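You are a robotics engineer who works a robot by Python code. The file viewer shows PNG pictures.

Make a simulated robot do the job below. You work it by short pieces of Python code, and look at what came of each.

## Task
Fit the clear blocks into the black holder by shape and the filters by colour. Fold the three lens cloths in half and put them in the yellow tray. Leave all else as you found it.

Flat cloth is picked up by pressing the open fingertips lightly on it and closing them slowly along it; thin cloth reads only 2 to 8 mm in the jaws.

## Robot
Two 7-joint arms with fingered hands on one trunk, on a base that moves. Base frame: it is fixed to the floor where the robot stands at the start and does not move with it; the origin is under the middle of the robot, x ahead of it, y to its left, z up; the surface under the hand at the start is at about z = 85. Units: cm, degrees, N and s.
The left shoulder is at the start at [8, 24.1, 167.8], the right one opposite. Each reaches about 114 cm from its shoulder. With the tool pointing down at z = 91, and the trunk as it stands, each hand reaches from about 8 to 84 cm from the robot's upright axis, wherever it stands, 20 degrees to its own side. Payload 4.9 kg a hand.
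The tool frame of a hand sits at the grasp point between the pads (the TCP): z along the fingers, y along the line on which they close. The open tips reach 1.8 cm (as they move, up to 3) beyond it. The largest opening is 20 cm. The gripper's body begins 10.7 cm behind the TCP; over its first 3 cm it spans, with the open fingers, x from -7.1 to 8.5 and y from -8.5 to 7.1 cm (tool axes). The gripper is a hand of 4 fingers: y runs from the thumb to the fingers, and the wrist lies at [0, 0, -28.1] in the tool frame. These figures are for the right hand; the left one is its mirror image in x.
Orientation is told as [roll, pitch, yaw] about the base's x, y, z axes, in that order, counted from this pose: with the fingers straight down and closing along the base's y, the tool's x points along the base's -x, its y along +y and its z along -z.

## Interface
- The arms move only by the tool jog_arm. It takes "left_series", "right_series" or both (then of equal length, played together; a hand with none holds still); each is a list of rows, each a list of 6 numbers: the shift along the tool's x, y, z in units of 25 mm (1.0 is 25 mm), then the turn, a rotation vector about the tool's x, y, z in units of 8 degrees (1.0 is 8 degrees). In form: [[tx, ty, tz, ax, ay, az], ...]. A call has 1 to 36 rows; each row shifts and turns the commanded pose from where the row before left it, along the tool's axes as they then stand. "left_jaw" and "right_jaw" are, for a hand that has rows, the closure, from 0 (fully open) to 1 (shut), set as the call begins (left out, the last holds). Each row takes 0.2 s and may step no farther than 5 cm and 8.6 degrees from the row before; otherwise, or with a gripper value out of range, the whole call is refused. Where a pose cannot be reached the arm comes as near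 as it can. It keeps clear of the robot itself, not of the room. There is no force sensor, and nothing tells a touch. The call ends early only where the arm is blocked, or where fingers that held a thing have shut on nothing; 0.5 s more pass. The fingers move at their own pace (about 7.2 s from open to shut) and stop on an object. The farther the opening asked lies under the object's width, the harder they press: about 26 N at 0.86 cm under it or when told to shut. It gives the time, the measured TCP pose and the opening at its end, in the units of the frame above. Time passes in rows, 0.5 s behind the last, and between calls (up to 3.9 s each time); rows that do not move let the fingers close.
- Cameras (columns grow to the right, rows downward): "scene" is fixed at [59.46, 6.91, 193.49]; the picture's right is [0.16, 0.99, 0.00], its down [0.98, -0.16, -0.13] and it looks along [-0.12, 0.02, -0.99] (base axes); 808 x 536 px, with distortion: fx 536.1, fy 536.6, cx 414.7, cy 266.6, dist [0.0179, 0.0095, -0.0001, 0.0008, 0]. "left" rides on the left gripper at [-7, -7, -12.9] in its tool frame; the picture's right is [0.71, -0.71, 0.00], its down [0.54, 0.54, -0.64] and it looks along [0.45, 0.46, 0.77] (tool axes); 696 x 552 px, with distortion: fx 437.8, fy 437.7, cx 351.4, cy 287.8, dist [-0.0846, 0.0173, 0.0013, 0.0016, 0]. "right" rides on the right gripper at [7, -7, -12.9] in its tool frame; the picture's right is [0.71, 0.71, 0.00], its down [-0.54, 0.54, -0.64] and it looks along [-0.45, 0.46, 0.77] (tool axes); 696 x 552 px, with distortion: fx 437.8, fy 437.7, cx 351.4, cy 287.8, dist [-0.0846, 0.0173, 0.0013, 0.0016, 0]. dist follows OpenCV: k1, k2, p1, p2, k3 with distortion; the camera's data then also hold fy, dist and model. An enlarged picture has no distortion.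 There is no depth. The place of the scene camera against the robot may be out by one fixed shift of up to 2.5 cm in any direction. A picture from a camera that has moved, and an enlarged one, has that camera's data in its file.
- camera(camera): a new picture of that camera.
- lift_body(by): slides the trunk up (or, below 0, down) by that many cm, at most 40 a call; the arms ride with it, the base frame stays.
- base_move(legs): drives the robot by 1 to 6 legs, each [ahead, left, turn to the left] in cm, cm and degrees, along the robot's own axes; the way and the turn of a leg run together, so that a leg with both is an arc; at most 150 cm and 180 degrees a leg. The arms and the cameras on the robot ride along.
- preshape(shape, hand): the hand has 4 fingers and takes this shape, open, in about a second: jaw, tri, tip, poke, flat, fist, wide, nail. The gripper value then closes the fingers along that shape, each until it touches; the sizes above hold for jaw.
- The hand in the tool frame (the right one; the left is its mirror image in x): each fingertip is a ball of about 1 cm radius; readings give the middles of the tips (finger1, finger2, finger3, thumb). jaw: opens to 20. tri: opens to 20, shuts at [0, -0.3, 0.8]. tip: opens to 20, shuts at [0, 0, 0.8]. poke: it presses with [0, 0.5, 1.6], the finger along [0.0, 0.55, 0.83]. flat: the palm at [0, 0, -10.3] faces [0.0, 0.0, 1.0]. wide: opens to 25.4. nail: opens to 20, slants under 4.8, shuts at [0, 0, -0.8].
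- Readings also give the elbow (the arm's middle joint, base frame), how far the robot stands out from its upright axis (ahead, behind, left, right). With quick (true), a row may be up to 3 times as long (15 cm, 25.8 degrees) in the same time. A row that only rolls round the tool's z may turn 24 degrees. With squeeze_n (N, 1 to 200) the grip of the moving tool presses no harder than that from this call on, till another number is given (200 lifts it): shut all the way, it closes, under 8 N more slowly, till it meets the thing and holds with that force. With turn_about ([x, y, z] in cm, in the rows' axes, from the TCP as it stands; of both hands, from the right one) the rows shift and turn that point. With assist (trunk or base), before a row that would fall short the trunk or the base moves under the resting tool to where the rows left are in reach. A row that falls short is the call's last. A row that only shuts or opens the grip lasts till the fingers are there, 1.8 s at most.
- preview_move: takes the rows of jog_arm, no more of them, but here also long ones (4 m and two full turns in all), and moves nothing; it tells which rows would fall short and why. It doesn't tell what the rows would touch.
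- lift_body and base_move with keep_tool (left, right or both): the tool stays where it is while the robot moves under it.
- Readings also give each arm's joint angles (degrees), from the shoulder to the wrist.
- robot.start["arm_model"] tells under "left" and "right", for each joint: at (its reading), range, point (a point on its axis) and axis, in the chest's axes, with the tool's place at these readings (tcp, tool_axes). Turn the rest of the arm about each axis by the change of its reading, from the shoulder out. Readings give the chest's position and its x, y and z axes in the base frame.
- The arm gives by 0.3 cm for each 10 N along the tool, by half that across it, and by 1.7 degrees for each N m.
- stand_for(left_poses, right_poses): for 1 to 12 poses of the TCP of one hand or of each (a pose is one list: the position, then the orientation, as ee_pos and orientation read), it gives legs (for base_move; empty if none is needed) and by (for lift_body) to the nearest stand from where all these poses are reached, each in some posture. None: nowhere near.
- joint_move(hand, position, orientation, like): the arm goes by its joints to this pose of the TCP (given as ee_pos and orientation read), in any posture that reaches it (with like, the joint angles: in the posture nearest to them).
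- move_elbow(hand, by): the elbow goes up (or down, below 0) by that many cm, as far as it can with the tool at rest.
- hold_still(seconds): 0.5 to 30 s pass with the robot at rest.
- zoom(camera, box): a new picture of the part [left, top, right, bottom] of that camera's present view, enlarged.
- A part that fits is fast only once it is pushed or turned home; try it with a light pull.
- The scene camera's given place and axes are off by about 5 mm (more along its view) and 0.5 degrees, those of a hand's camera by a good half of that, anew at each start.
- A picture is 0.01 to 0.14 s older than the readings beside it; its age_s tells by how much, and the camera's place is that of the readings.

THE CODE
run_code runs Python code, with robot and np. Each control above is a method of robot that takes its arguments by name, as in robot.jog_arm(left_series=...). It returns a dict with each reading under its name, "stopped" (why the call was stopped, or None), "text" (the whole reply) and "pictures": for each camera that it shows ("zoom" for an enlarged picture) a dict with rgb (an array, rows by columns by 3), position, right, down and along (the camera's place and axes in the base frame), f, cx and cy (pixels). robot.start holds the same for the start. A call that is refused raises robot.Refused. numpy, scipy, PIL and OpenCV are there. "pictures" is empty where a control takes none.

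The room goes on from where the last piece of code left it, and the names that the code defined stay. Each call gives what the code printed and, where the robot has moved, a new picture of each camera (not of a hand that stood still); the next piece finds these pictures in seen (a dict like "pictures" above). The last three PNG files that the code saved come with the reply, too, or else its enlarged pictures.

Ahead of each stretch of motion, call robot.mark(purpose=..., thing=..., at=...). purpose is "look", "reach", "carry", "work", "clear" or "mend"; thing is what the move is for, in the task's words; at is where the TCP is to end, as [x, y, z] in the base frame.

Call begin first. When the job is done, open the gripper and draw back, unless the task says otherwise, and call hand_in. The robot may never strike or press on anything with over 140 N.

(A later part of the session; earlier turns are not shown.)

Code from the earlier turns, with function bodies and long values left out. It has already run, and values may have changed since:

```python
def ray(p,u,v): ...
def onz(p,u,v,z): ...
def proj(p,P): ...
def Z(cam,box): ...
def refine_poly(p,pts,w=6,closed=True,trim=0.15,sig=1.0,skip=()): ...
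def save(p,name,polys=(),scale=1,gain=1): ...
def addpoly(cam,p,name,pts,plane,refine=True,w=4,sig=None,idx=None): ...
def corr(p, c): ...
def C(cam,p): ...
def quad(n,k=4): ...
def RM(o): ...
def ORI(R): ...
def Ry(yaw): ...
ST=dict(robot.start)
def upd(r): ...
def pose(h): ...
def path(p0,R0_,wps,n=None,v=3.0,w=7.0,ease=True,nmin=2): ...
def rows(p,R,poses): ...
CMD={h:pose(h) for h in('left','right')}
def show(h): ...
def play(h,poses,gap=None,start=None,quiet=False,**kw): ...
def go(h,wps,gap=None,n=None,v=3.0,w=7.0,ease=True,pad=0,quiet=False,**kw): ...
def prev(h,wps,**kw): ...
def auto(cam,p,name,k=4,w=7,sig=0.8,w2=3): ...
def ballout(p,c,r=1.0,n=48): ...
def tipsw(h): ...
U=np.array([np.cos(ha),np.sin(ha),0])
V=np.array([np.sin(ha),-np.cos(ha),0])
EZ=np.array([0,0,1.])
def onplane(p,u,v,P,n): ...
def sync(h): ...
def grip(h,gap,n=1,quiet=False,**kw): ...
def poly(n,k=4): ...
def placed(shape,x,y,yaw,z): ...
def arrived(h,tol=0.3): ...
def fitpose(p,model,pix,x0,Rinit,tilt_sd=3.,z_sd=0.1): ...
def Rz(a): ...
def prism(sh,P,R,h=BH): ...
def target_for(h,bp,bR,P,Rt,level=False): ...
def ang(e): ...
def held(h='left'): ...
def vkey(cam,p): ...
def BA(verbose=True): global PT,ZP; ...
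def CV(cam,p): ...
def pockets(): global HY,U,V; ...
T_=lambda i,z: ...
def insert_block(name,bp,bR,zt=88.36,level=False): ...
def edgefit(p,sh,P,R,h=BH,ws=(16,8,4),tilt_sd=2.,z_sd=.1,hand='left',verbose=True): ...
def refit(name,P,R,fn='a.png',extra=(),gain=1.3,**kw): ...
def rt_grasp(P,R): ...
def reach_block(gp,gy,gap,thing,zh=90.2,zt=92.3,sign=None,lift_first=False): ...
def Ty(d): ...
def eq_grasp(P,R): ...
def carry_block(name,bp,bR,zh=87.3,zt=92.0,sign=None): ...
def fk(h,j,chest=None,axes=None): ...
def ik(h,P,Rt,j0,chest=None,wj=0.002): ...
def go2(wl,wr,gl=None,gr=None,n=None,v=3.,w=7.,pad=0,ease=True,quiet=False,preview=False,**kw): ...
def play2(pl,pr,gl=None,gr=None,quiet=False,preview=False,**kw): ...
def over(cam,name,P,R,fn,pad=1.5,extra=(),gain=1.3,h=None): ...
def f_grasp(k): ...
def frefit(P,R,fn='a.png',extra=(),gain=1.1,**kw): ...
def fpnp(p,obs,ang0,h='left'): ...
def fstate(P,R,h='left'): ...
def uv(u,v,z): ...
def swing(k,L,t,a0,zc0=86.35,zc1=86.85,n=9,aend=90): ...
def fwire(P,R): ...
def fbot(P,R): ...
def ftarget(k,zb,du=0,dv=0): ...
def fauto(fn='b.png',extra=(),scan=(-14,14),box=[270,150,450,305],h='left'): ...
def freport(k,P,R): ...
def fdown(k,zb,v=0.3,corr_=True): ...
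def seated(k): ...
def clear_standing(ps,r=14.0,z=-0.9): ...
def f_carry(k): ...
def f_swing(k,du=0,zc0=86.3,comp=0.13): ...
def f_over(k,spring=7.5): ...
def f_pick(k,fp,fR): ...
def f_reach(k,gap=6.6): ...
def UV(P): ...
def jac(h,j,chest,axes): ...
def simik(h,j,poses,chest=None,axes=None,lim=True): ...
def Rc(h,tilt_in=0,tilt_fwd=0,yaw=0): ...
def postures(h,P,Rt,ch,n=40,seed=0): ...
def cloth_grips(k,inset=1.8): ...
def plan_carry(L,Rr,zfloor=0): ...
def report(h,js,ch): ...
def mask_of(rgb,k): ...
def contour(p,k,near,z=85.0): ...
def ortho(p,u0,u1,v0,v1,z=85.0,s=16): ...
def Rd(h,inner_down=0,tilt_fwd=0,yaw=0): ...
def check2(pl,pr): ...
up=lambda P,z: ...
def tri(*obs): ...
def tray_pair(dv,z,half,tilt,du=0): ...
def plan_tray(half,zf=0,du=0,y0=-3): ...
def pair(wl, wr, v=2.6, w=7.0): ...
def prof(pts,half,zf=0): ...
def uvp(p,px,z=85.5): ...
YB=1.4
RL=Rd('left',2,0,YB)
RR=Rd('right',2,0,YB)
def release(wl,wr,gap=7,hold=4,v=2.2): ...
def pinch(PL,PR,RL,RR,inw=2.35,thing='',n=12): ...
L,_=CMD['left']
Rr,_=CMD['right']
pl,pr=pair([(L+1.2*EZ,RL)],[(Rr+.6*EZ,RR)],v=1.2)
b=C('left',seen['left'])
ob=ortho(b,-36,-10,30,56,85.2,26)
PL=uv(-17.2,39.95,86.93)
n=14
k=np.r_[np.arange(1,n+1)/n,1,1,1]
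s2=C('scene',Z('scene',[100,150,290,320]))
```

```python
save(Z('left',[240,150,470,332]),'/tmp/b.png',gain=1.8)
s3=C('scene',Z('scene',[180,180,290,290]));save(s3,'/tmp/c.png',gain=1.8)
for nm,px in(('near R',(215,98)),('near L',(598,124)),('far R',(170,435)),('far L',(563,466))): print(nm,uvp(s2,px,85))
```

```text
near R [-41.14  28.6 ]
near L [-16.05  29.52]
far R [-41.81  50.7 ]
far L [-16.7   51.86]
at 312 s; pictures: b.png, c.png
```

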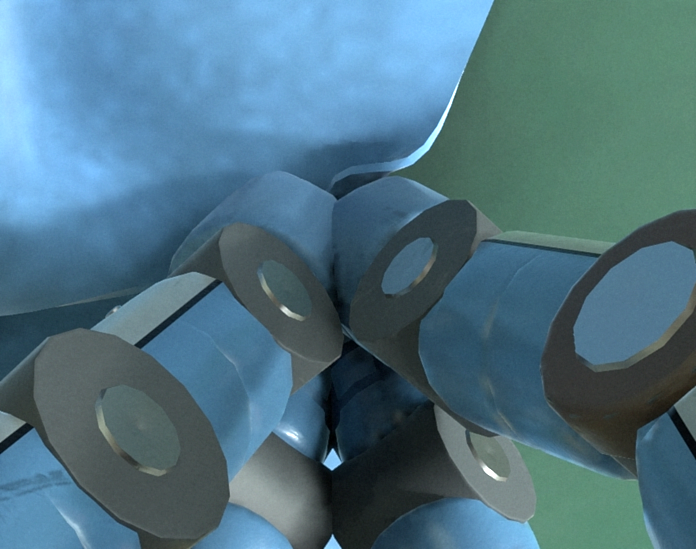

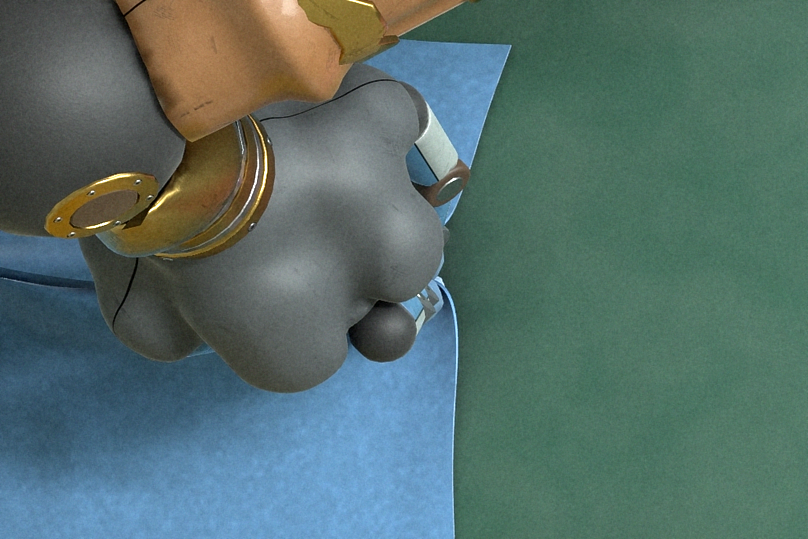

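```python
L,_=CMD['left'];Rr,_=CMD['right']
wl=[(up(L,93),Rd('left',2,5,YB))];wr=[(up(Rr,93),Rd('right',2,5,YB))]
robot.mark(purpose='work',thing='blue lens cloth',at=[float(x) for x in wl[0][0]])
pl,pr=pair(wl,wr,v=1.5);r=play2(pl,pr)
s2=C('scene',Z('scene',[100,150,290,320]));save(s2,'/tmp/a.png',gain=1.5)
```

```text
left t 313.6 pos [35.67, -26.7, 93.32] ori [2.2, 4.7, -144.3] gap 0.0 | cmd [ 35.62 -26.52  93.  ] [   2.13    4.95 -144.18] 
  j [-44.7, 16.6, -24.6, 89.3, 1.7, -103.4, 14.3] elbow [18.4, 11.4, 115.1] tips [[-1.13, 0.26, 1.06], [0.0, 1.29, 1.15], [1.09, 0.21, 1.07], [-0.02, -0.82, 0.9]] stopped None
right t 313.6 pos [32.16, -45.92, 93.13] ori [2.1, -4.6, -54.4] gap 0.0 | cmd [ 32.24 -45.88  93.  ] [  2.13  -4.95 -54.54] 
  j [-2.5, -24.6, 32.3, 126.1, 12.6, -99.5, -59.7] elbow [-7.2, -26.9, 114.7] tips [[1.28, -0.21, 0.61], [0.08, 0.58, 0.77], [-1.26, 0.37, 0.87], [-0.05, -0.89, 0.88]] stopped None
at 314 s; pictures: scene, right, left, a.png
```

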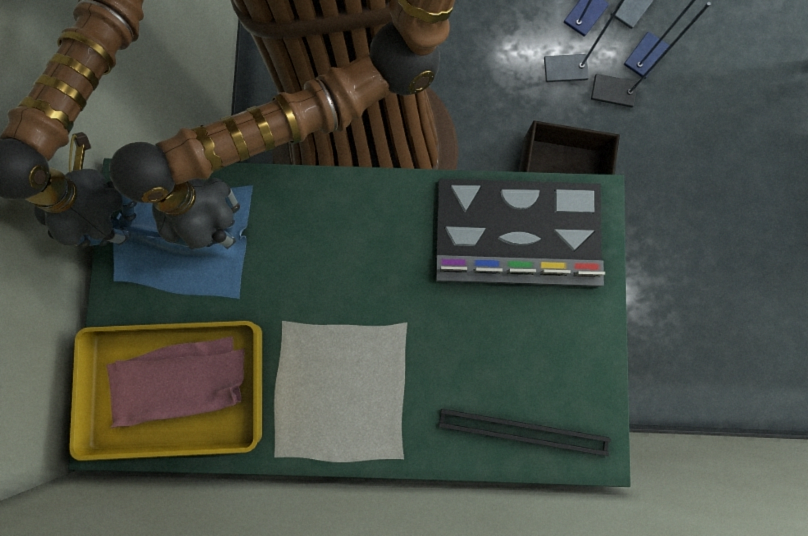

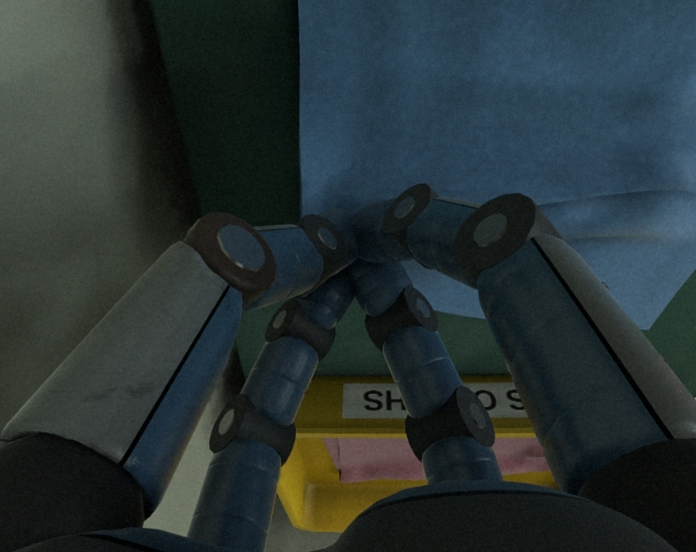

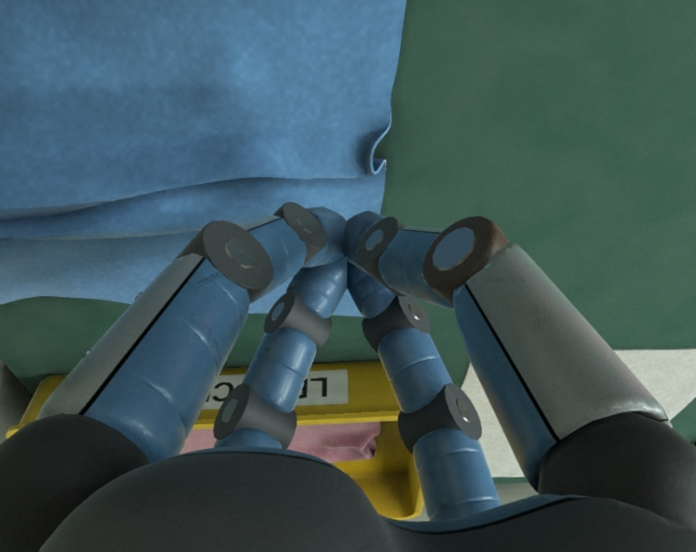

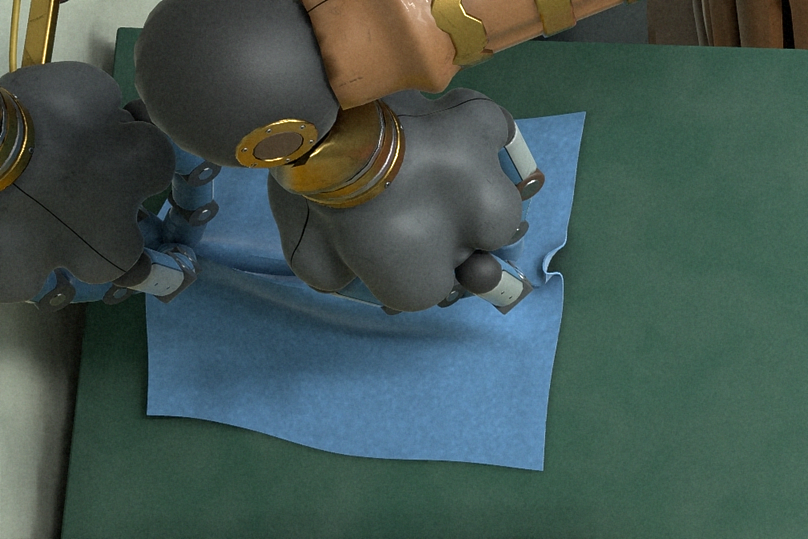

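```python
for nm,px in(('near L',(585,112)),('near 21',(518,120)),('far L',(543,470)),('far 21',(490,465)),('pleat',(565,243)),('pleat',(563,275))): print(nm,uvp(s2,px,85))
off=pose('left')[0]-CMD['left'][0];print('offset',UV(off))
PL=uv(-17.9,40.4,86.6)
robot.mark(purpose='mend',thing='blue lens cloth',at=[float(x) for x in PL])
r=go('left',[(PL+2.0*EZ,RL),(PL,RL)],gap=7.5,n=15)
s2=C('scene',Z('scene',[100,150,290,320]));save(s2,'/tmp/a.png',gain=1.5)
```

```text
near L [-16.95  28.75]
near 21 [-21.28  29.42]
far L [-17.95  52.15]
far 21 [-21.33  51.95]
pleat [-17.62  37.47]
pleat [-17.6   39.57]
offset [-0.17  0.08  0.32]
left t 317.1 pos [36.31, -25.3, 87.09] ori [-1.5, 1.0, -144.4] gap 7.55 | cmd [ 36.35 -25.13  86.6 ] [  -1.41    1.41 -144.38] 
  j [-43.2, 16.6, -23.0, 80.6, 5.8, -97.4, 11.5] elbow [18.8, 11.7, 115.1] tips [[-4.71, -0.14, 0.82], [0.08, 4.74, 0.8], [4.72, 0.06, 0.81], [0.0, -4.72, 0.73]] stopped None
at 317 s; pictures: scene, left, a.png
```

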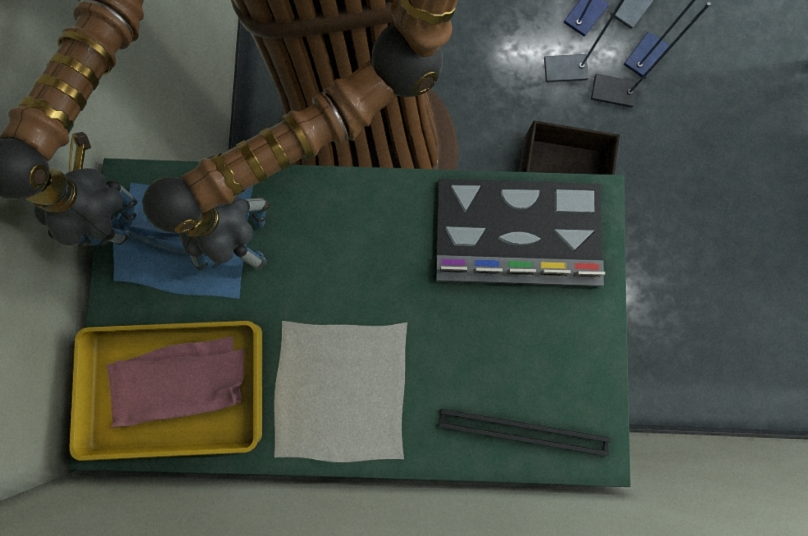

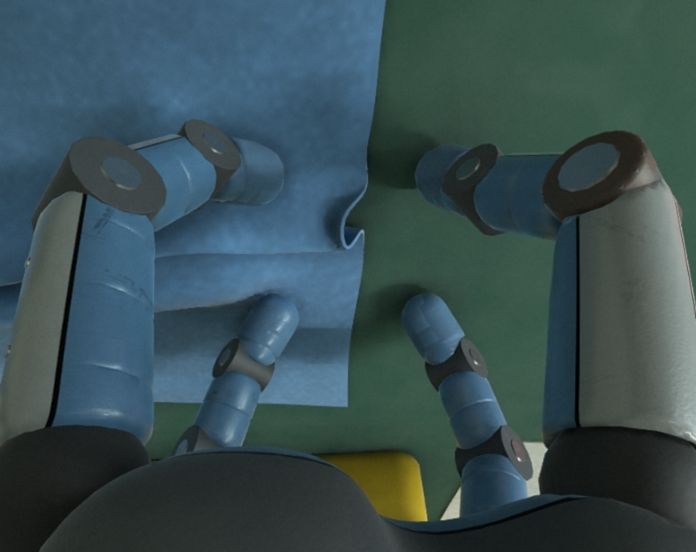

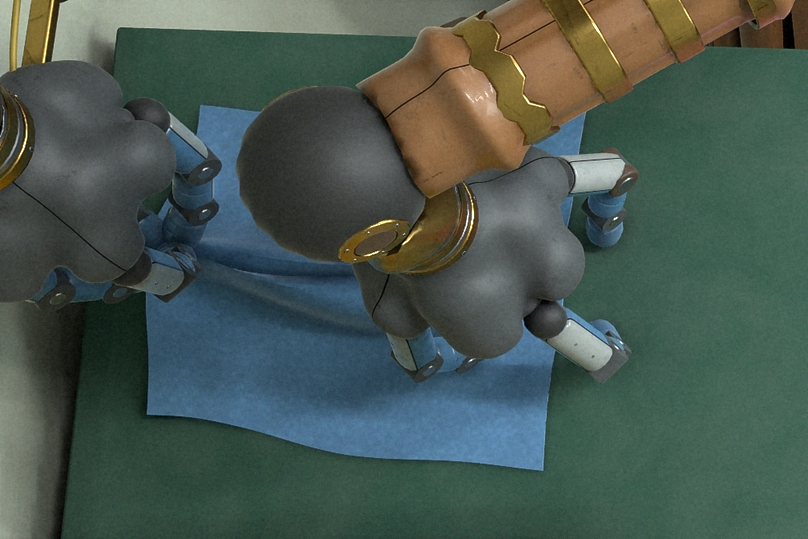

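```python
robot.mark(purpose='work',thing='blue lens cloth',at=[float(x) for x in PL-2.0*U])
n=13;k=np.r_[np.arange(1,n+1)/n,1,1,1]
r=play('left',[(PL-2.0*U*t,RL) for t in k],gap=0,squeeze_n=18)
s2=C('scene',Z('scene',[100,150,290,320]));save(s2,'/tmp/a.png',gain=1.5)
save(Z('left',[200,130,490,360]),'/tmp/b.png',gain=1.8)
```

```text
left t 320.6 pos [35.99, -27.26, 87.13] ori [-1.6, 1.1, -144.4] gap 0.4 | cmd [ 35.97 -27.09  86.6 ] [  -1.41    1.41 -144.38] 
  j [-45.0, 19.0, -23.3, 77.4, 6.7, -96.7, 13.3] elbow [19.6, 10.2, 115.8] tips [[-1.08, 0.2, 0.93], [-0.07, 1.9, 0.58], [1.02, 0.25, 0.93], [0.01, -1.24, 0.87]] stopped None
at 321 s; pictures: scene, left, a.png, b.png
```

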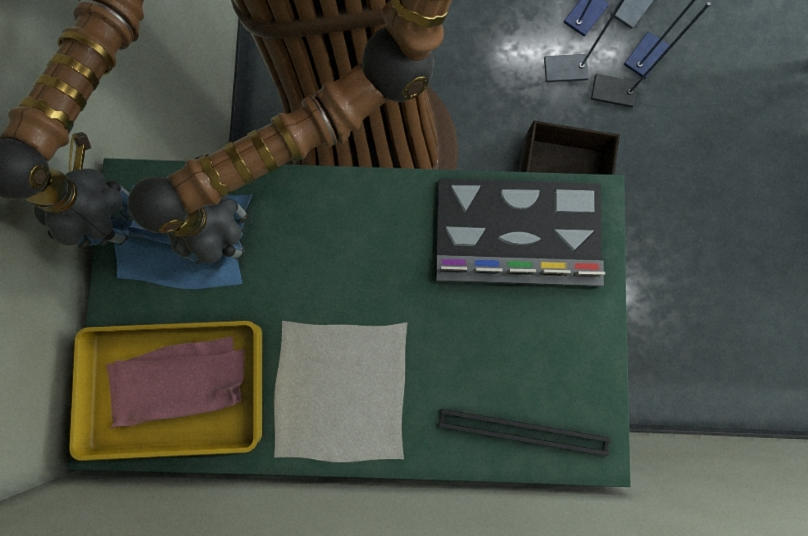

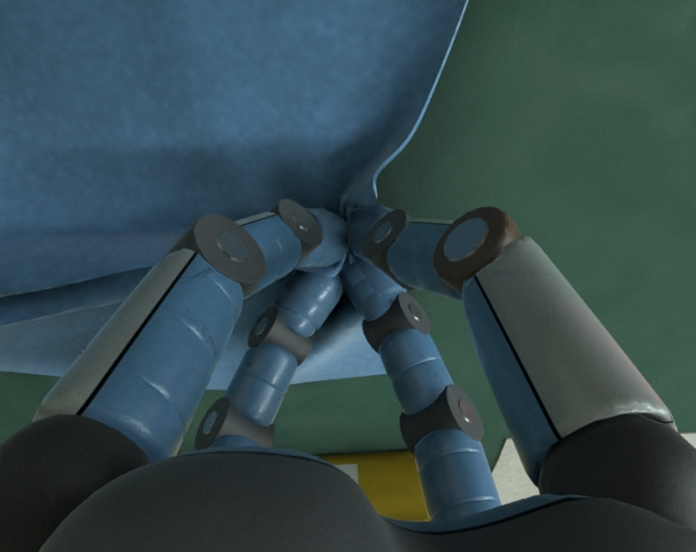

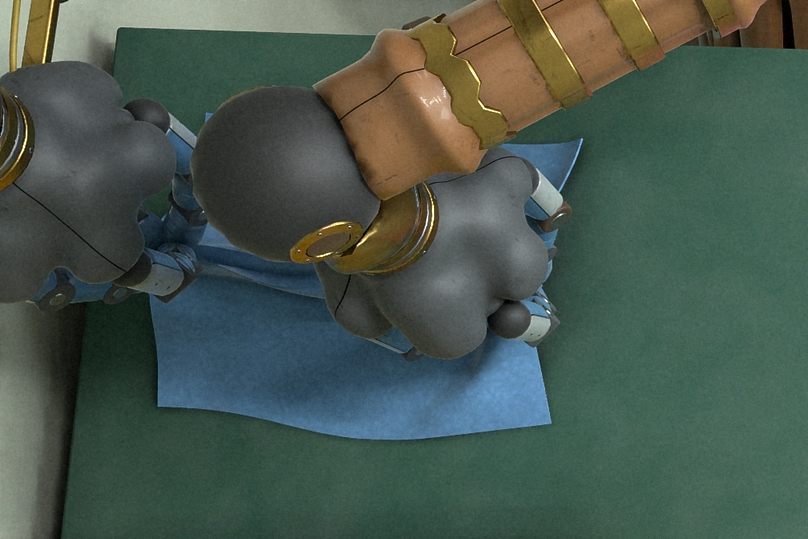

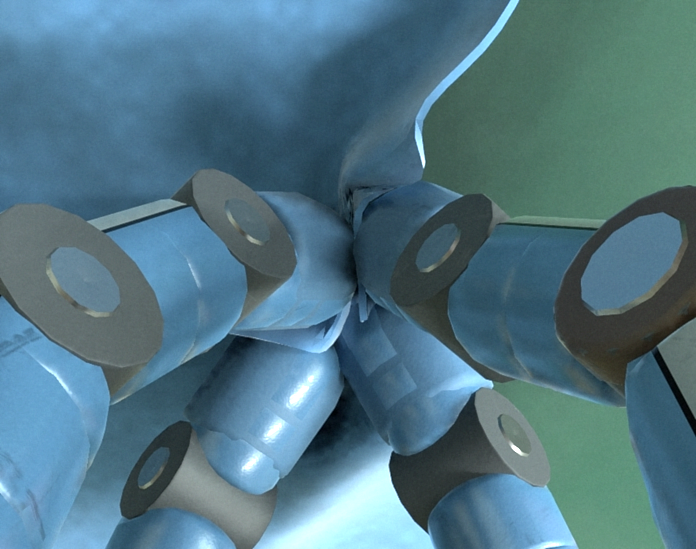

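```python
TRAY=np.array([-28.8,69.75]);TA=np.radians(-4.2);half=9.95
def prof(pts,half,zf=0,idn=1.5,du=0):
    ll=[];lr=[];a_=np.array([np.cos(TA),np.sin(TA)]);n_=np.array([-a_[1],a_[0]])
    for dv,z,t in pts:
        c=TRAY+dv*n_+(du+max(0,(-dv-3)*.06))*a_;l=c+half*a_;r_=c-half*a_
        ll.append((uv(l[0],l[1],z+zf),Rd('left',idn,t,4.2)));lr.append((uv(r_[0],r_[1],z+zf),Rd('right',idn,t,4.2)))
    return ll,lr
L,_=CMD['left'];Rr,_=CMD['right']
ll,lr=prof([(-16,99.8,18)],half,idn=2)
wl=[(up(L+.4*U,93.5),Rd('left',2,6,YB)),(up(L+.7*U+.5*V,99),Rd('left',2,12,YB)),(up(L+.7*U+6*V,100.3),Rd('left',2,16,3))]+ll
wr=[(up(Rr,94.5),Rd('right',2,6,YB)),(up(Rr+.5*V,99),Rd('right',2,12,YB)),(up(Rr+6.5*V,100.3),Rd('right',2,16,3))]+lr
pl,pr=pair(wl,wr,v=2.0);dd=[np.linalg.norm(x[0]-y[0]) for x,y in zip(pl,pr)];print(len(pl),np.round(dd,1));check2(pl,pr);play2(pl,pr,preview=True)
```

```text
16 [20.  19.8 19.6 19.6 19.6 19.7 19.8 19.9 19.9 19.9 19.9 19.9 19.9 19.9 19.9 19.9]
left j3 -26..-23 j4min 78 j6min -107 j7 12..14 elbowU 12..14 elbow r min 21 zmin 115 wristU min -21
right j3 32..37 j4min 123 j6min -100 j7 -66..-59 elbowU -28..-26 elbow r min 27 zmin 112 wristU min -39
16 every row is in reach
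left fingertips at the last pose, as now bent (base frame): [[48.2, -29.8, 99.0], [49.9, -30.4, 99.9], [49.7, -28.5, 99.5], [48.2, -28.0, 99.0]]
right fingertips at the last pose, as now bent (base frame): [[45.5, -47.8, 99.0], [46.8, -48.2, 99.3], [47.4, -49.5, 99.4], [45.8, -49.2, 98.9]]
at 321 s; pictures: scene
```

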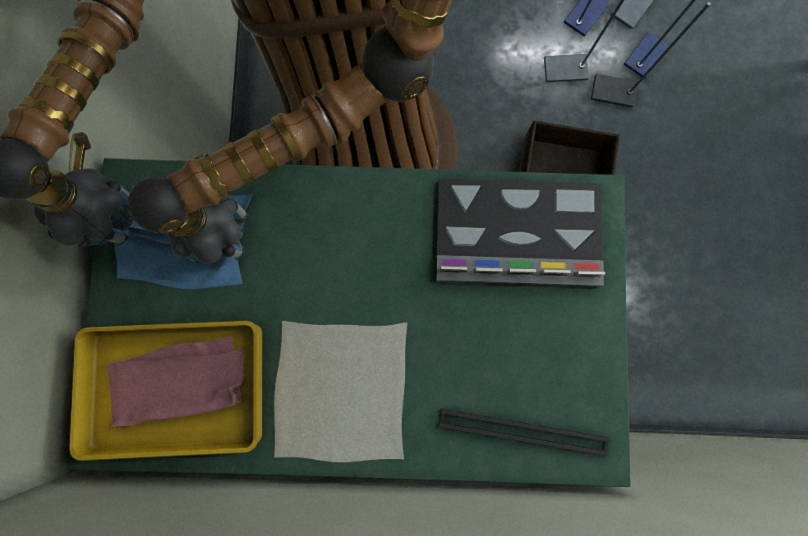

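```python
robot.mark(purpose='carry',thing='blue lens cloth',at=[float(x) for x in wl[-1][0]])
r=play2(pl,pr)
s2=C('scene',Z('scene',[40,230,300,430]));save(s2,'/tmp/a.png',gain=1.5)
```

```text
left t 324.4 pos [48.55, -28.9, 100.08] ori [11.5, 13.8, -139.7] gap 0.42 | cmd [ 48.48 -28.83  99.8 ] [  11.6    14.   -139.82] 
  j [-41.1, 24.5, -24.9, 86.4, -6.2, -100.7, 12.0] elbow [23.4, 8.4, 117.7] tips [[-1.1, 0.28, 0.93], [0.1, 1.86, 0.59], [1.02, 0.25, 0.93], [0.01, -1.24, 0.87]] stopped None
right t 324.4 pos [46.14, -48.61, 99.93] ori [11.4, -14.0, -53.4] gap 0.0 | cmd [ 46.2 -48.6  99.8] [ 11.6  -14.   -53.31] 
  j [-4.5, -9.9, 37.2, 124.4, 11.4, -98.7, -65.8] elbow [3.8, -26.9, 112.2] tips [[1.28, -0.21, 0.61], [0.08, 0.58, 0.77], [-1.17, 0.3, 0.87], [-0.05, -0.89, 0.88]] stopped None
at 325 s; pictures: scene, right, left, a.png
```

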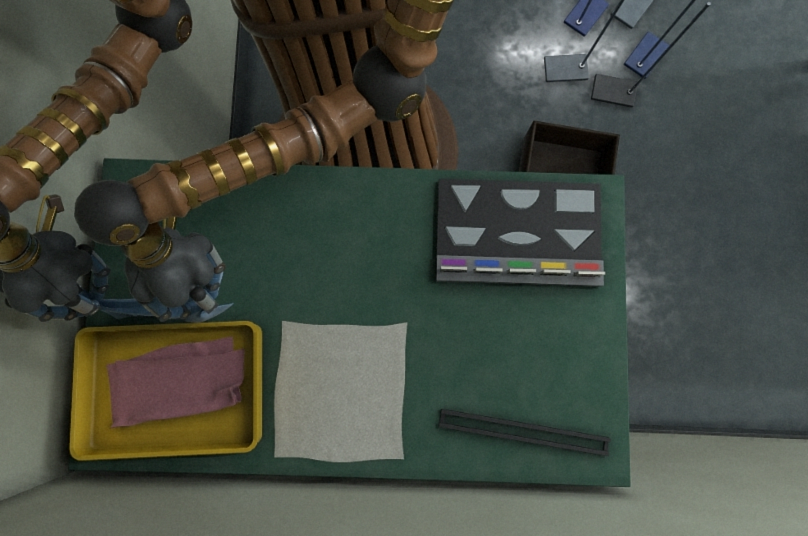

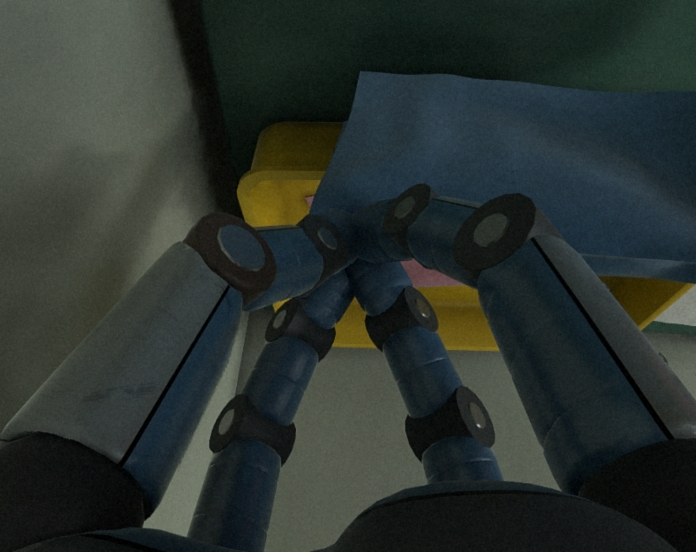

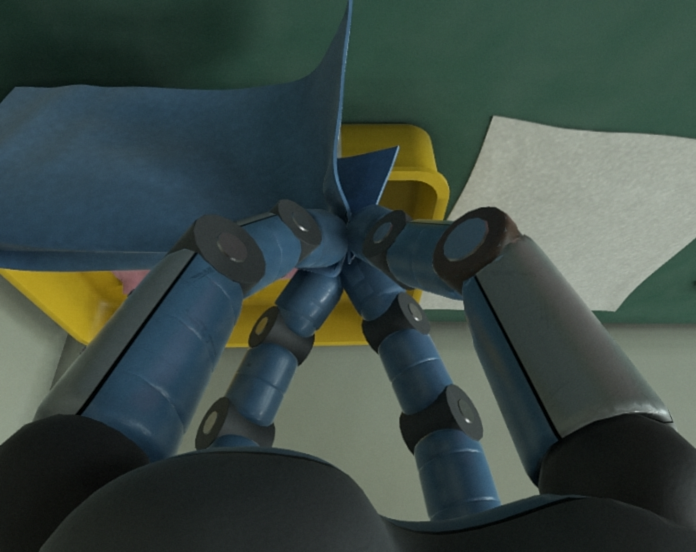

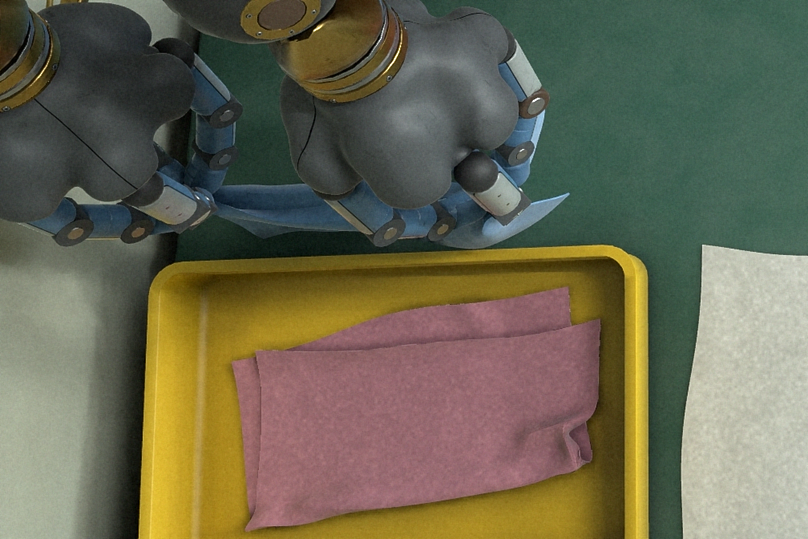

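```python
ll,lr=prof([(-12,98.6,18),(-7.5,96.3,18),(-3,93.8,18),(1,91.7,17),(4.2,89.4,16)],half,idn=4)
pl,pr=pair(ll,lr,v=1.6);check2(pl,pr)
robot.mark(purpose='carry',thing='blue lens cloth',at=[float(x) for x in ll[-1][0]])
r=play2(pl,pr)
s=C('scene',Z('scene',[60,290,290,475]));save(s,'/tmp/c.png',gain=1.5)
```

```text
left j3 -25..-10 j4min 14 j6min -100 j7 4..12 elbowU 2..12 elbow r min 25 zmin 118 wristU min -22
right j3 37..38 j4min 84 j6min -98 j7 -72..-66 elbowU -26..-21 elbow r min 27 zmin 112 wristU min -39
left t 328.4 pos [67.82, -32.14, 90.23] ori [8.9, 13.9, -139.7] gap 0.42 | cmd [ 68.45 -31.91  89.4 ] [   8.74   14.02 -139.92] 
  j [-45.2, 55.8, -19.9, 15.5, 1.5, -62.2, 6.2] elbow [34.6, -4.6, 135.0] tips [[-1.1, 0.28, 0.93], [0.12, 1.8, 0.5], [1.02, 0.25, 0.93], [0.01, -1.24, 0.87]] stopped None
right t 328.4 pos [65.66, -51.69, 89.85] ori [8.8, -14.0, -53.1] gap 0.0 | cmd [ 66.18 -51.68  89.4 ] [  8.74 -14.02 -53.2 ] 
  j [-1.9, 15.2, 35.7, 86.8, -5.0, -82.8, -72.0] elbow [23.1, -25.9, 114.6] tips [[1.28, -0.21, 0.61], [0.08, 0.58, 0.77], [-1.17, 0.3, 0.87], [0.02, -0.82, 0.81]] stopped None
at 329 s; pictures: scene, right, left, c.png
```

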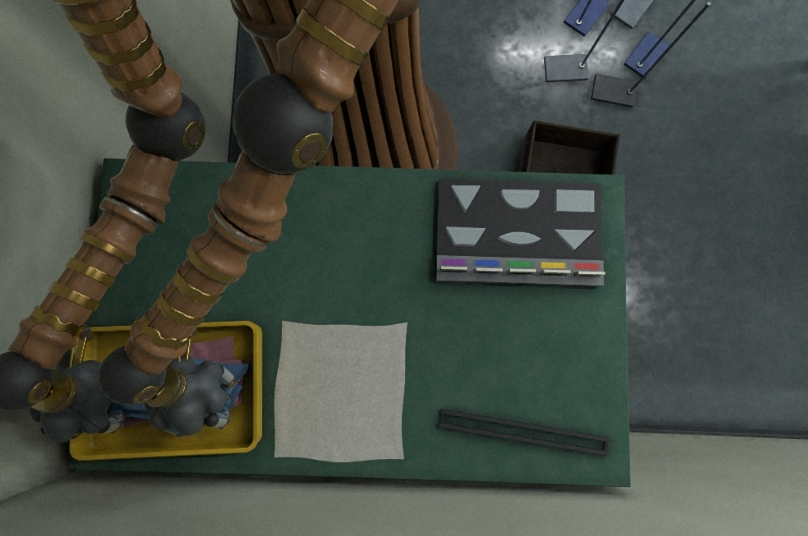

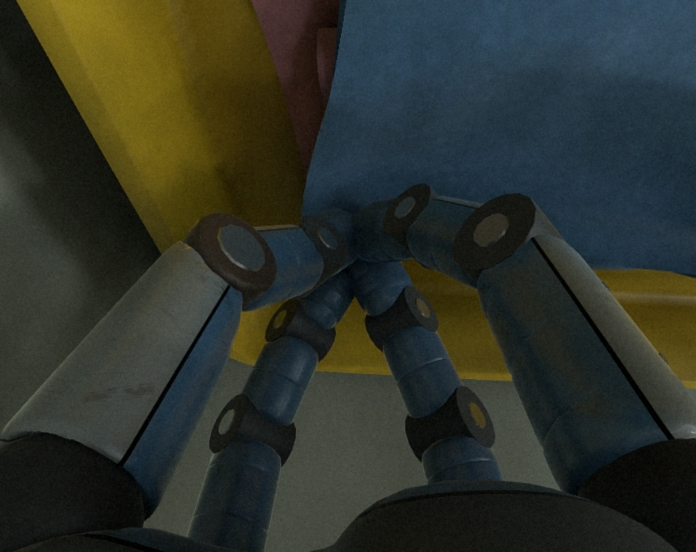

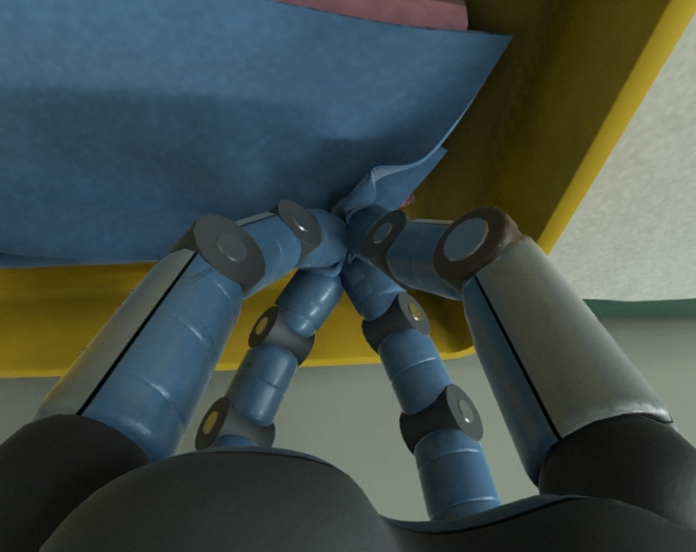

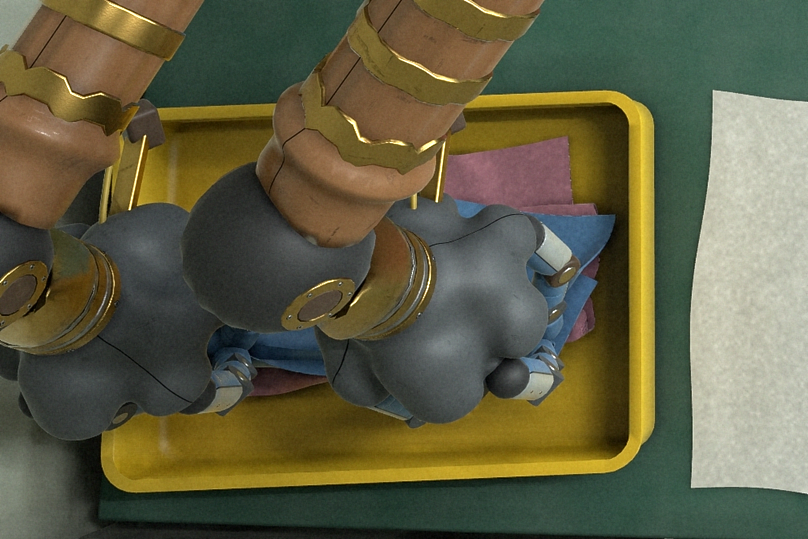

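```python
s3=C('scene',Z('scene',[170,330,275,435]));save(s3,'/tmp/c.png',gain=1.8)
b=C('left',Z('left',[230,0,560,262]));save(b,'/tmp/b.png',gain=1.8)
a=C('right',Z('right',[200,0,696,393]));save(a,'/tmp/a.png',gain=2.2)
print(UV(pose('left')[0]),UV(pose('right')[0]),ST['chest position'],ST['robot x, y, heading'])
```

```text
[-18.91  72.63  90.23] [-38.52  74.16  89.85] [0.6, -0.34, 156.84] [-0.37, -0.01, -0.0]
at 329 s; pictures: c.png, b.png, a.png
```

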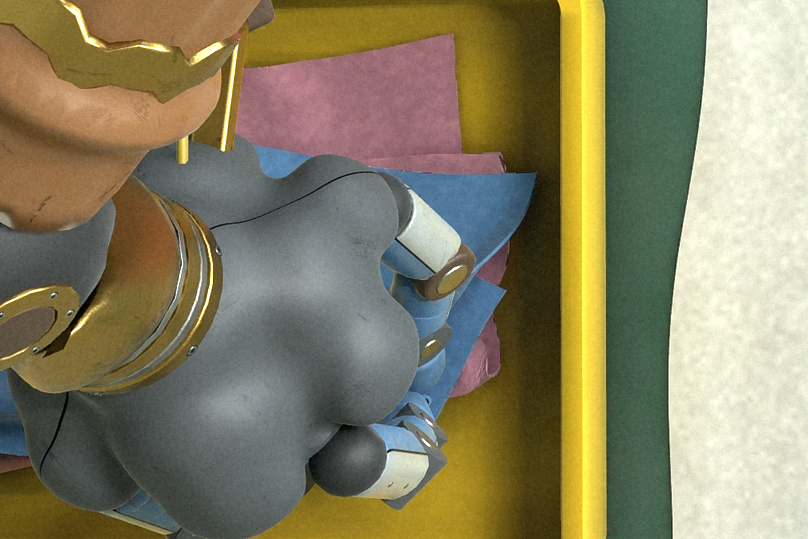

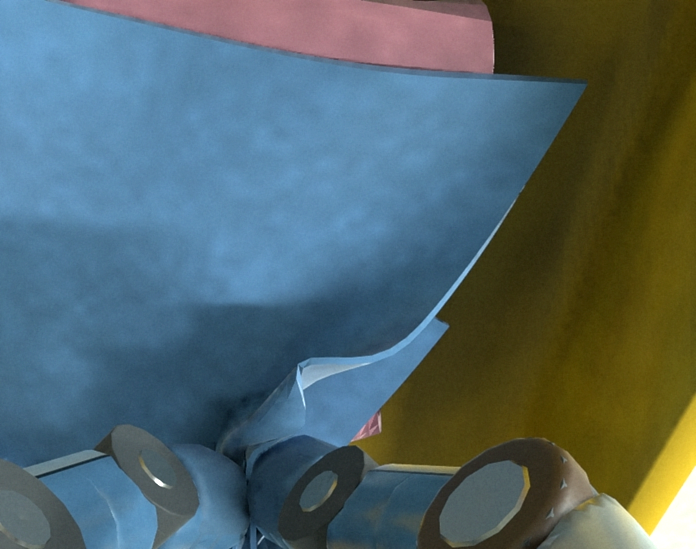

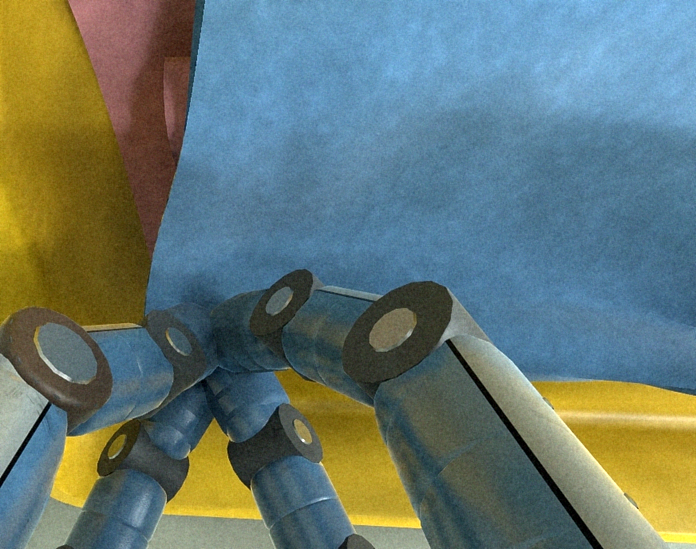

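```python
for nm,o in(('blue top L',[(b,586,83),(s3,536,173)]),('blue low L',[(b,448,325),(s3,506,290)]),('pink roll L',[(b,490,10),(s3,503,155)])):
    X,e_=tri(*o);print(nm,UV(X),np.linalg.norm(X-pose('left')[0]),e_)
print('pink roll R',[uvp(a,(165,57),z).tolist() for z in(85.7,86.5,87.2)])
print('blue edge R',[uvp(a,(200,0),z).tolist() for z in(86,87)])
```

```text
blue top L [-14.55  64.86  87.2 ] 9.404180169072845 [array([ 0.2, -0.3]), array([-0.1,  0.1])]
blue low L [-15.38  69.22  87.16] 5.792444631941969 [array([-0.1,  0.1]), array([ 0.1, -0.1])]
pink roll L [-16.05  64.27  86.56] 9.5624838315817 [array([ 0.4, -0.7]), array([-0.1,  0.2])]
pink roll R [[-40.45, 67.61], [-40.36, 67.23], [-40.28, 66.9]]
blue edge R [[-39.69, 66.31], [-39.63, 65.93]]
at 329 s; pictures: none, as the robot has not moved
```

```python
ll,lr=prof([(1.8,90.4,16),(-1,93.3,16),(-5,96,17),(-8.5,98.6,18),(-11,102.5,18),(-16,102,18),(-19,97.5,16)],half,idn=2)
def both(vl,zl,vr,zr,t,ul=-19.2,ur=-39.0,y=0): return (uv(ul,vl,zl),Rd('left',2,t,y)),(uv(ur,vr,zr),Rd('right',2,t,y))
for a_ in[(45,95.3,46,95.6,12,-19.4,-39.3,2),(39.5,92,40,93.3,7,-19.3,-39.1,1),(35.5,88.3,35.5,91.5,2,-19.3,-38.9,0)]:
    x,y=both(*a_);ll.append(x);lr.append(y)
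pl,pr=pair(ll,lr,v=1.9);dd=[np.linalg.norm(x[0]-y[0]) for x,y in zip(pl,pr)];print(len(pl),np.round(dd,1));check2(pl,pr);play2(pl,pr,preview=True)
```

```text
28 [19.9 19.9 19.9 19.9 19.9 19.9 19.9 19.9 19.9 19.9 19.9 19.9 19.9 19.9 19.9 19.9 19.9 19.9 19.9 19.9 19.9 19.9 19.9 19.9 19.8 19.8 19.8 19.9]
left j3 -27..-19 j4min 14 j6min -103 j7 5..15 elbowU 2..16 elbow r min 21 zmin 114 wristU min -21
right j3 30..38 j4min 85 j6min -103 j7 -73..-58 elbowU -28..-22 elbow r min 27 zmin 112 wristU min -39
28 every row is in reach
left fingertips at the last pose, as now bent (base frame): [[29.8, -26.5, 88.2], [31.6, -27.1, 88.7], [31.4, -25.2, 88.3], [29.8, -24.6, 88.2]]
right fingertips at the last pose, as now bent (base frame): [[26.3, -44.0, 91.2], [27.6, -44.4, 91.1], [28.1, -45.7, 91.1], [26.5, -45.3, 91.1]]
at 329 s; pictures: scene
```

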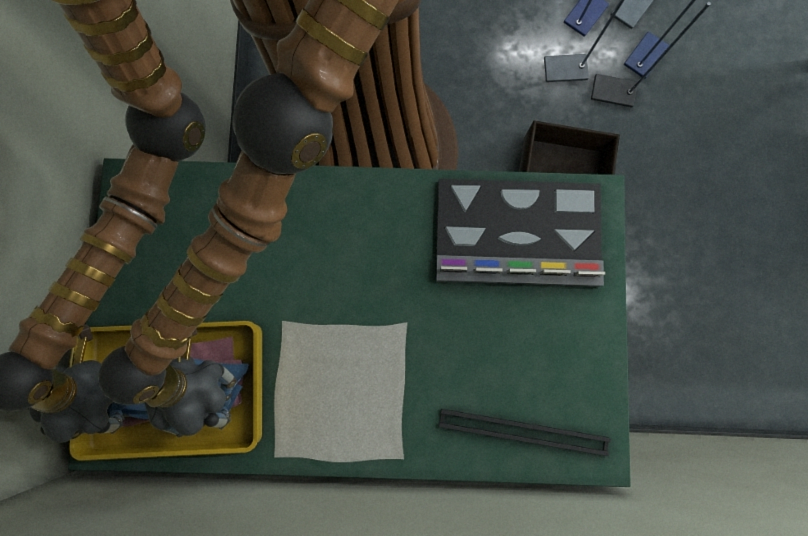

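```python
sync('left');sync('right')
pl,pr=pair(ll,lr,v=1.9)
robot.mark(purpose='mend',thing='blue lens cloth',at=[float(x) for x in ll[-1][0]])
r=play2(pl,pr)
s=C('scene',Z('scene',[60,290,290,475]));save(s,'/tmp/c.png',gain=1.5)
s2=C('scene',Z('scene',[100,150,290,320]));save(s2,'/tmp/a.png',gain=1.5)
```

```text
left t 334.8 pos [31.12, -25.3, 88.44] ori [-0.1, 2.7, -145.7] gap 0.44 | cmd [ 31.27 -25.59  88.3 ] [   0.      2.83 -145.73] 
  j [-43.7, 13.1, -27.9, 87.6, 3.5, -99.9, 15.6] elbow [16.5, 13.3, 114.1] tips [[-1.1, 0.28, 0.93], [0.12, 1.8, 0.5], [0.97, 0.2, 0.88], [0.01, -1.24, 0.87]] stopped None
right t 334.8 pos [27.63, -44.77, 91.49] ori [-0.2, -2.6, -55.7] gap 0.0 | cmd [ 27.61 -44.84  91.5 ] [  0.    -2.83 -55.8 ] 
  j [-1.4, -29.7, 30.1, 127.0, 12.9, -98.2, -57.1] elbow [-10.9, -26.6, 116.2] tips [[1.28, -0.21, 0.61], [0.08, 0.58, 0.77], [-1.17, 0.3, 0.87], [0.02, -0.82, 0.81]] stopped None
at 335 s; pictures: scene, right, left, c.png, a.png
```

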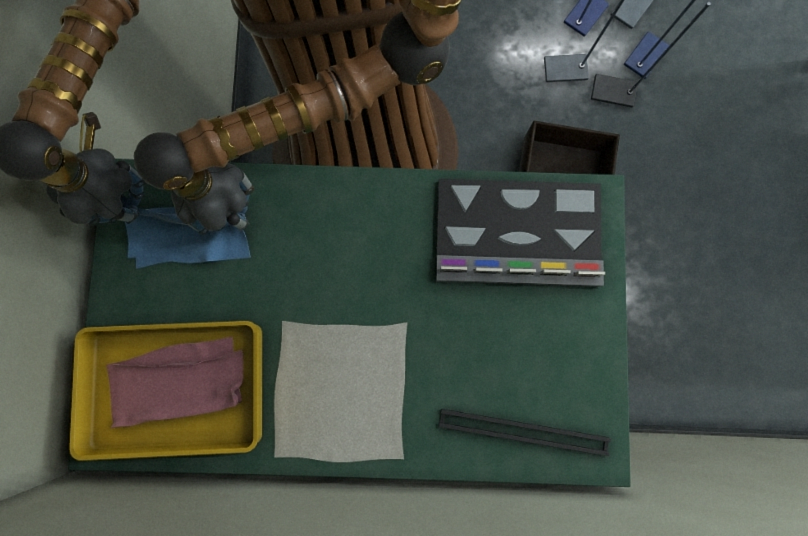

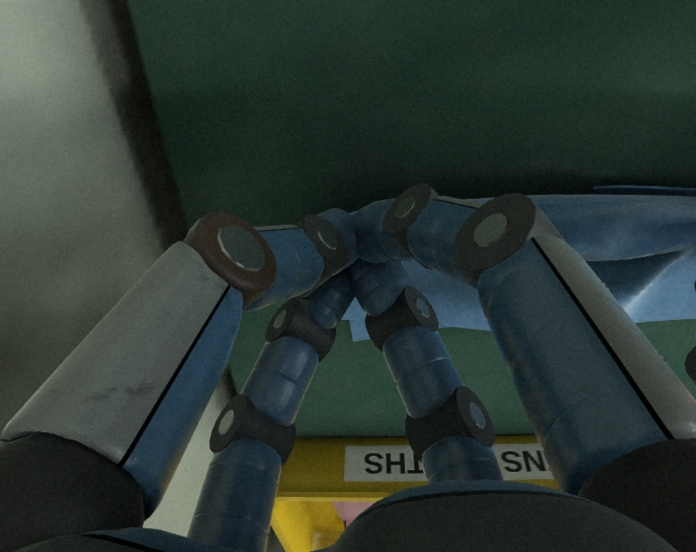

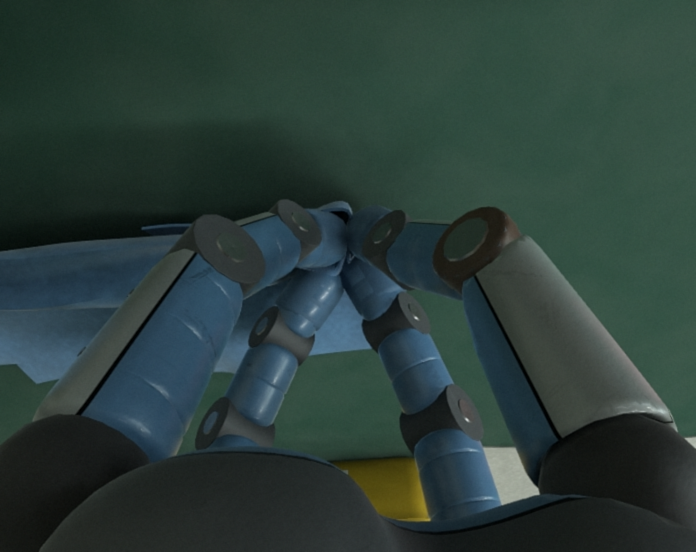

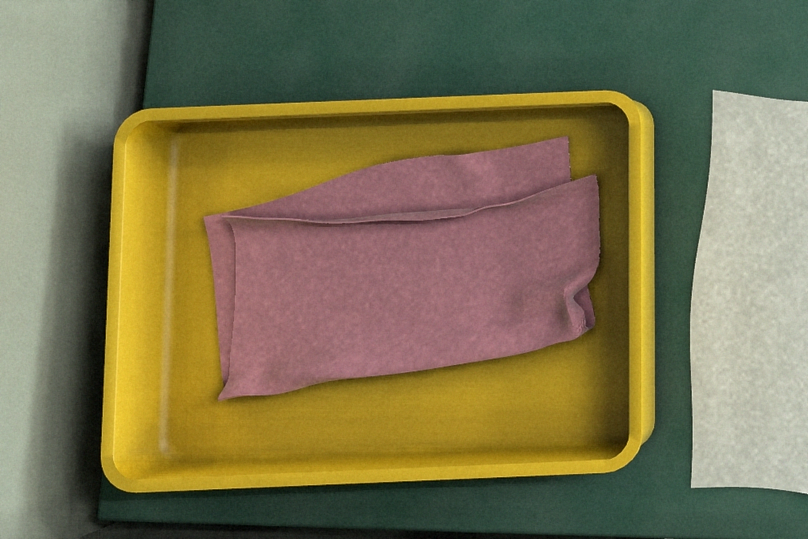

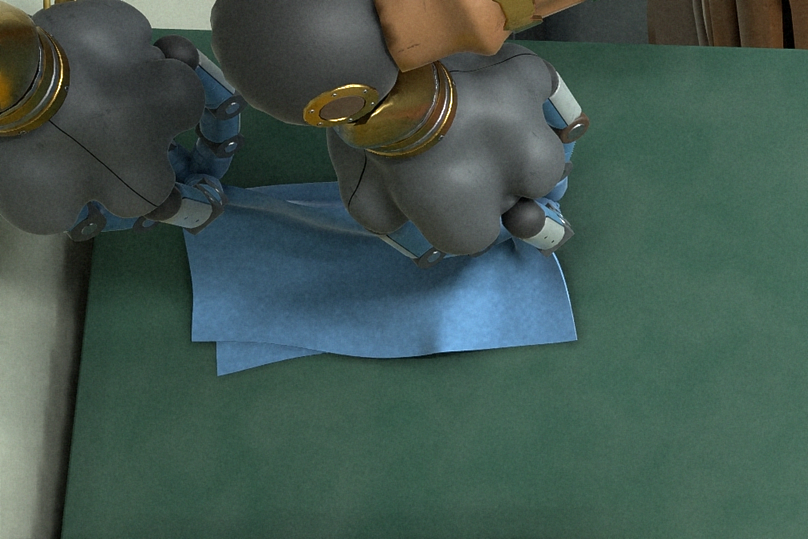

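```python
L,RLc=CMD['left']
robot.mark(purpose='mend',thing='blue lens cloth',at=[float(x) for x in up(L,93)])
R_=Rd('left',2,0,0)
ps=path(L,RLc,[(up(L,87.5),R_)],n=3)+[(up(L,87.5),R_)]*7
ps+=path(up(L,87.5),R_,[(up(L,90.5),R_),(up(L+1.5*U,94),R_)],n=6)
r=play('left',ps,gap=7)
s2=C('scene',Z('scene',[100,150,290,320]));save(s2,'/tmp/a.png',gain=1.5)
```

```text
left t 338.3 pos [31.4, -23.77, 94.12] ori [-1.4, 1.5, -145.8] gap 7.11 | cmd [ 31.55 -24.12  94.  ] [  -1.41    1.41 -145.78] 
  j [-42.2, 13.1, -27.0, 95.5, 5.0, -108.7, 14.1] elbow [16.9, 13.6, 114.1] tips [[-4.6, -0.1, 0.8], [0.02, 4.46, 0.74], [4.42, -0.05, 0.75], [0.02, -4.49, 0.78]] stopped None
at 338 s; pictures: scene, left, a.png
```

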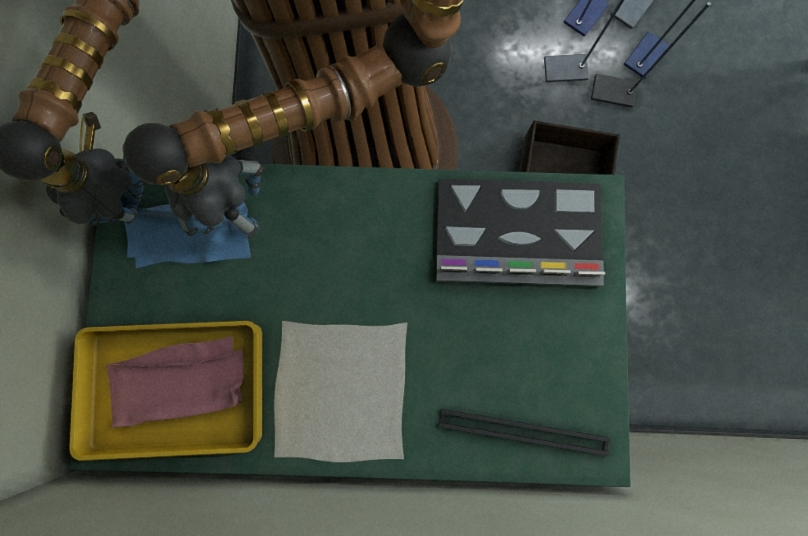

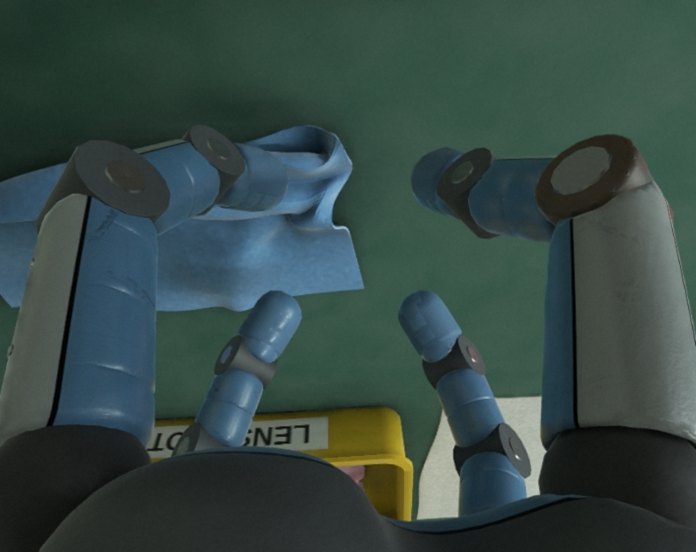

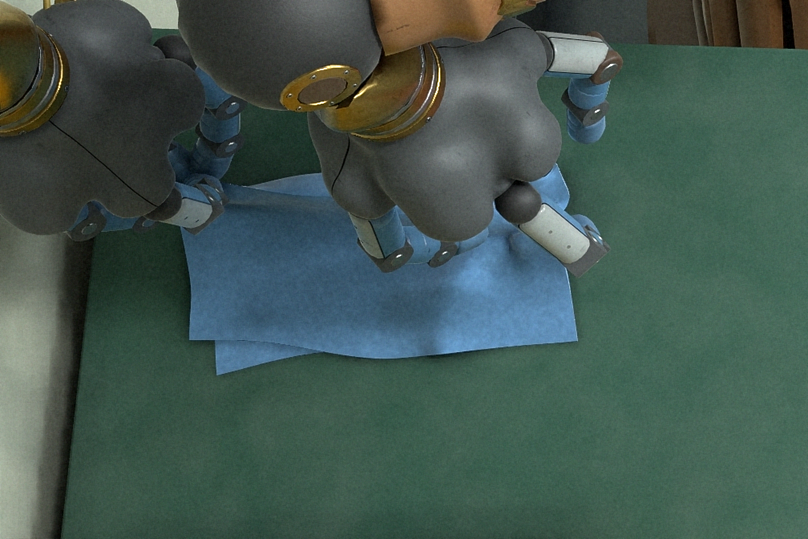

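```python
b=C('left',Z('left',[120,90,420,328]));save(b,'/tmp/b.png',gain=1.7)
a=C('right',Z('right',[330,120,696,410]));save(a,'/tmp/a.png',gain=2.4)
s3=C('scene',Z('scene',[115,185,270,288]));save(s3,'/tmp/c.png',gain=1.7)
```

```text
at 338 s; pictures: b.png, a.png, c.png
```

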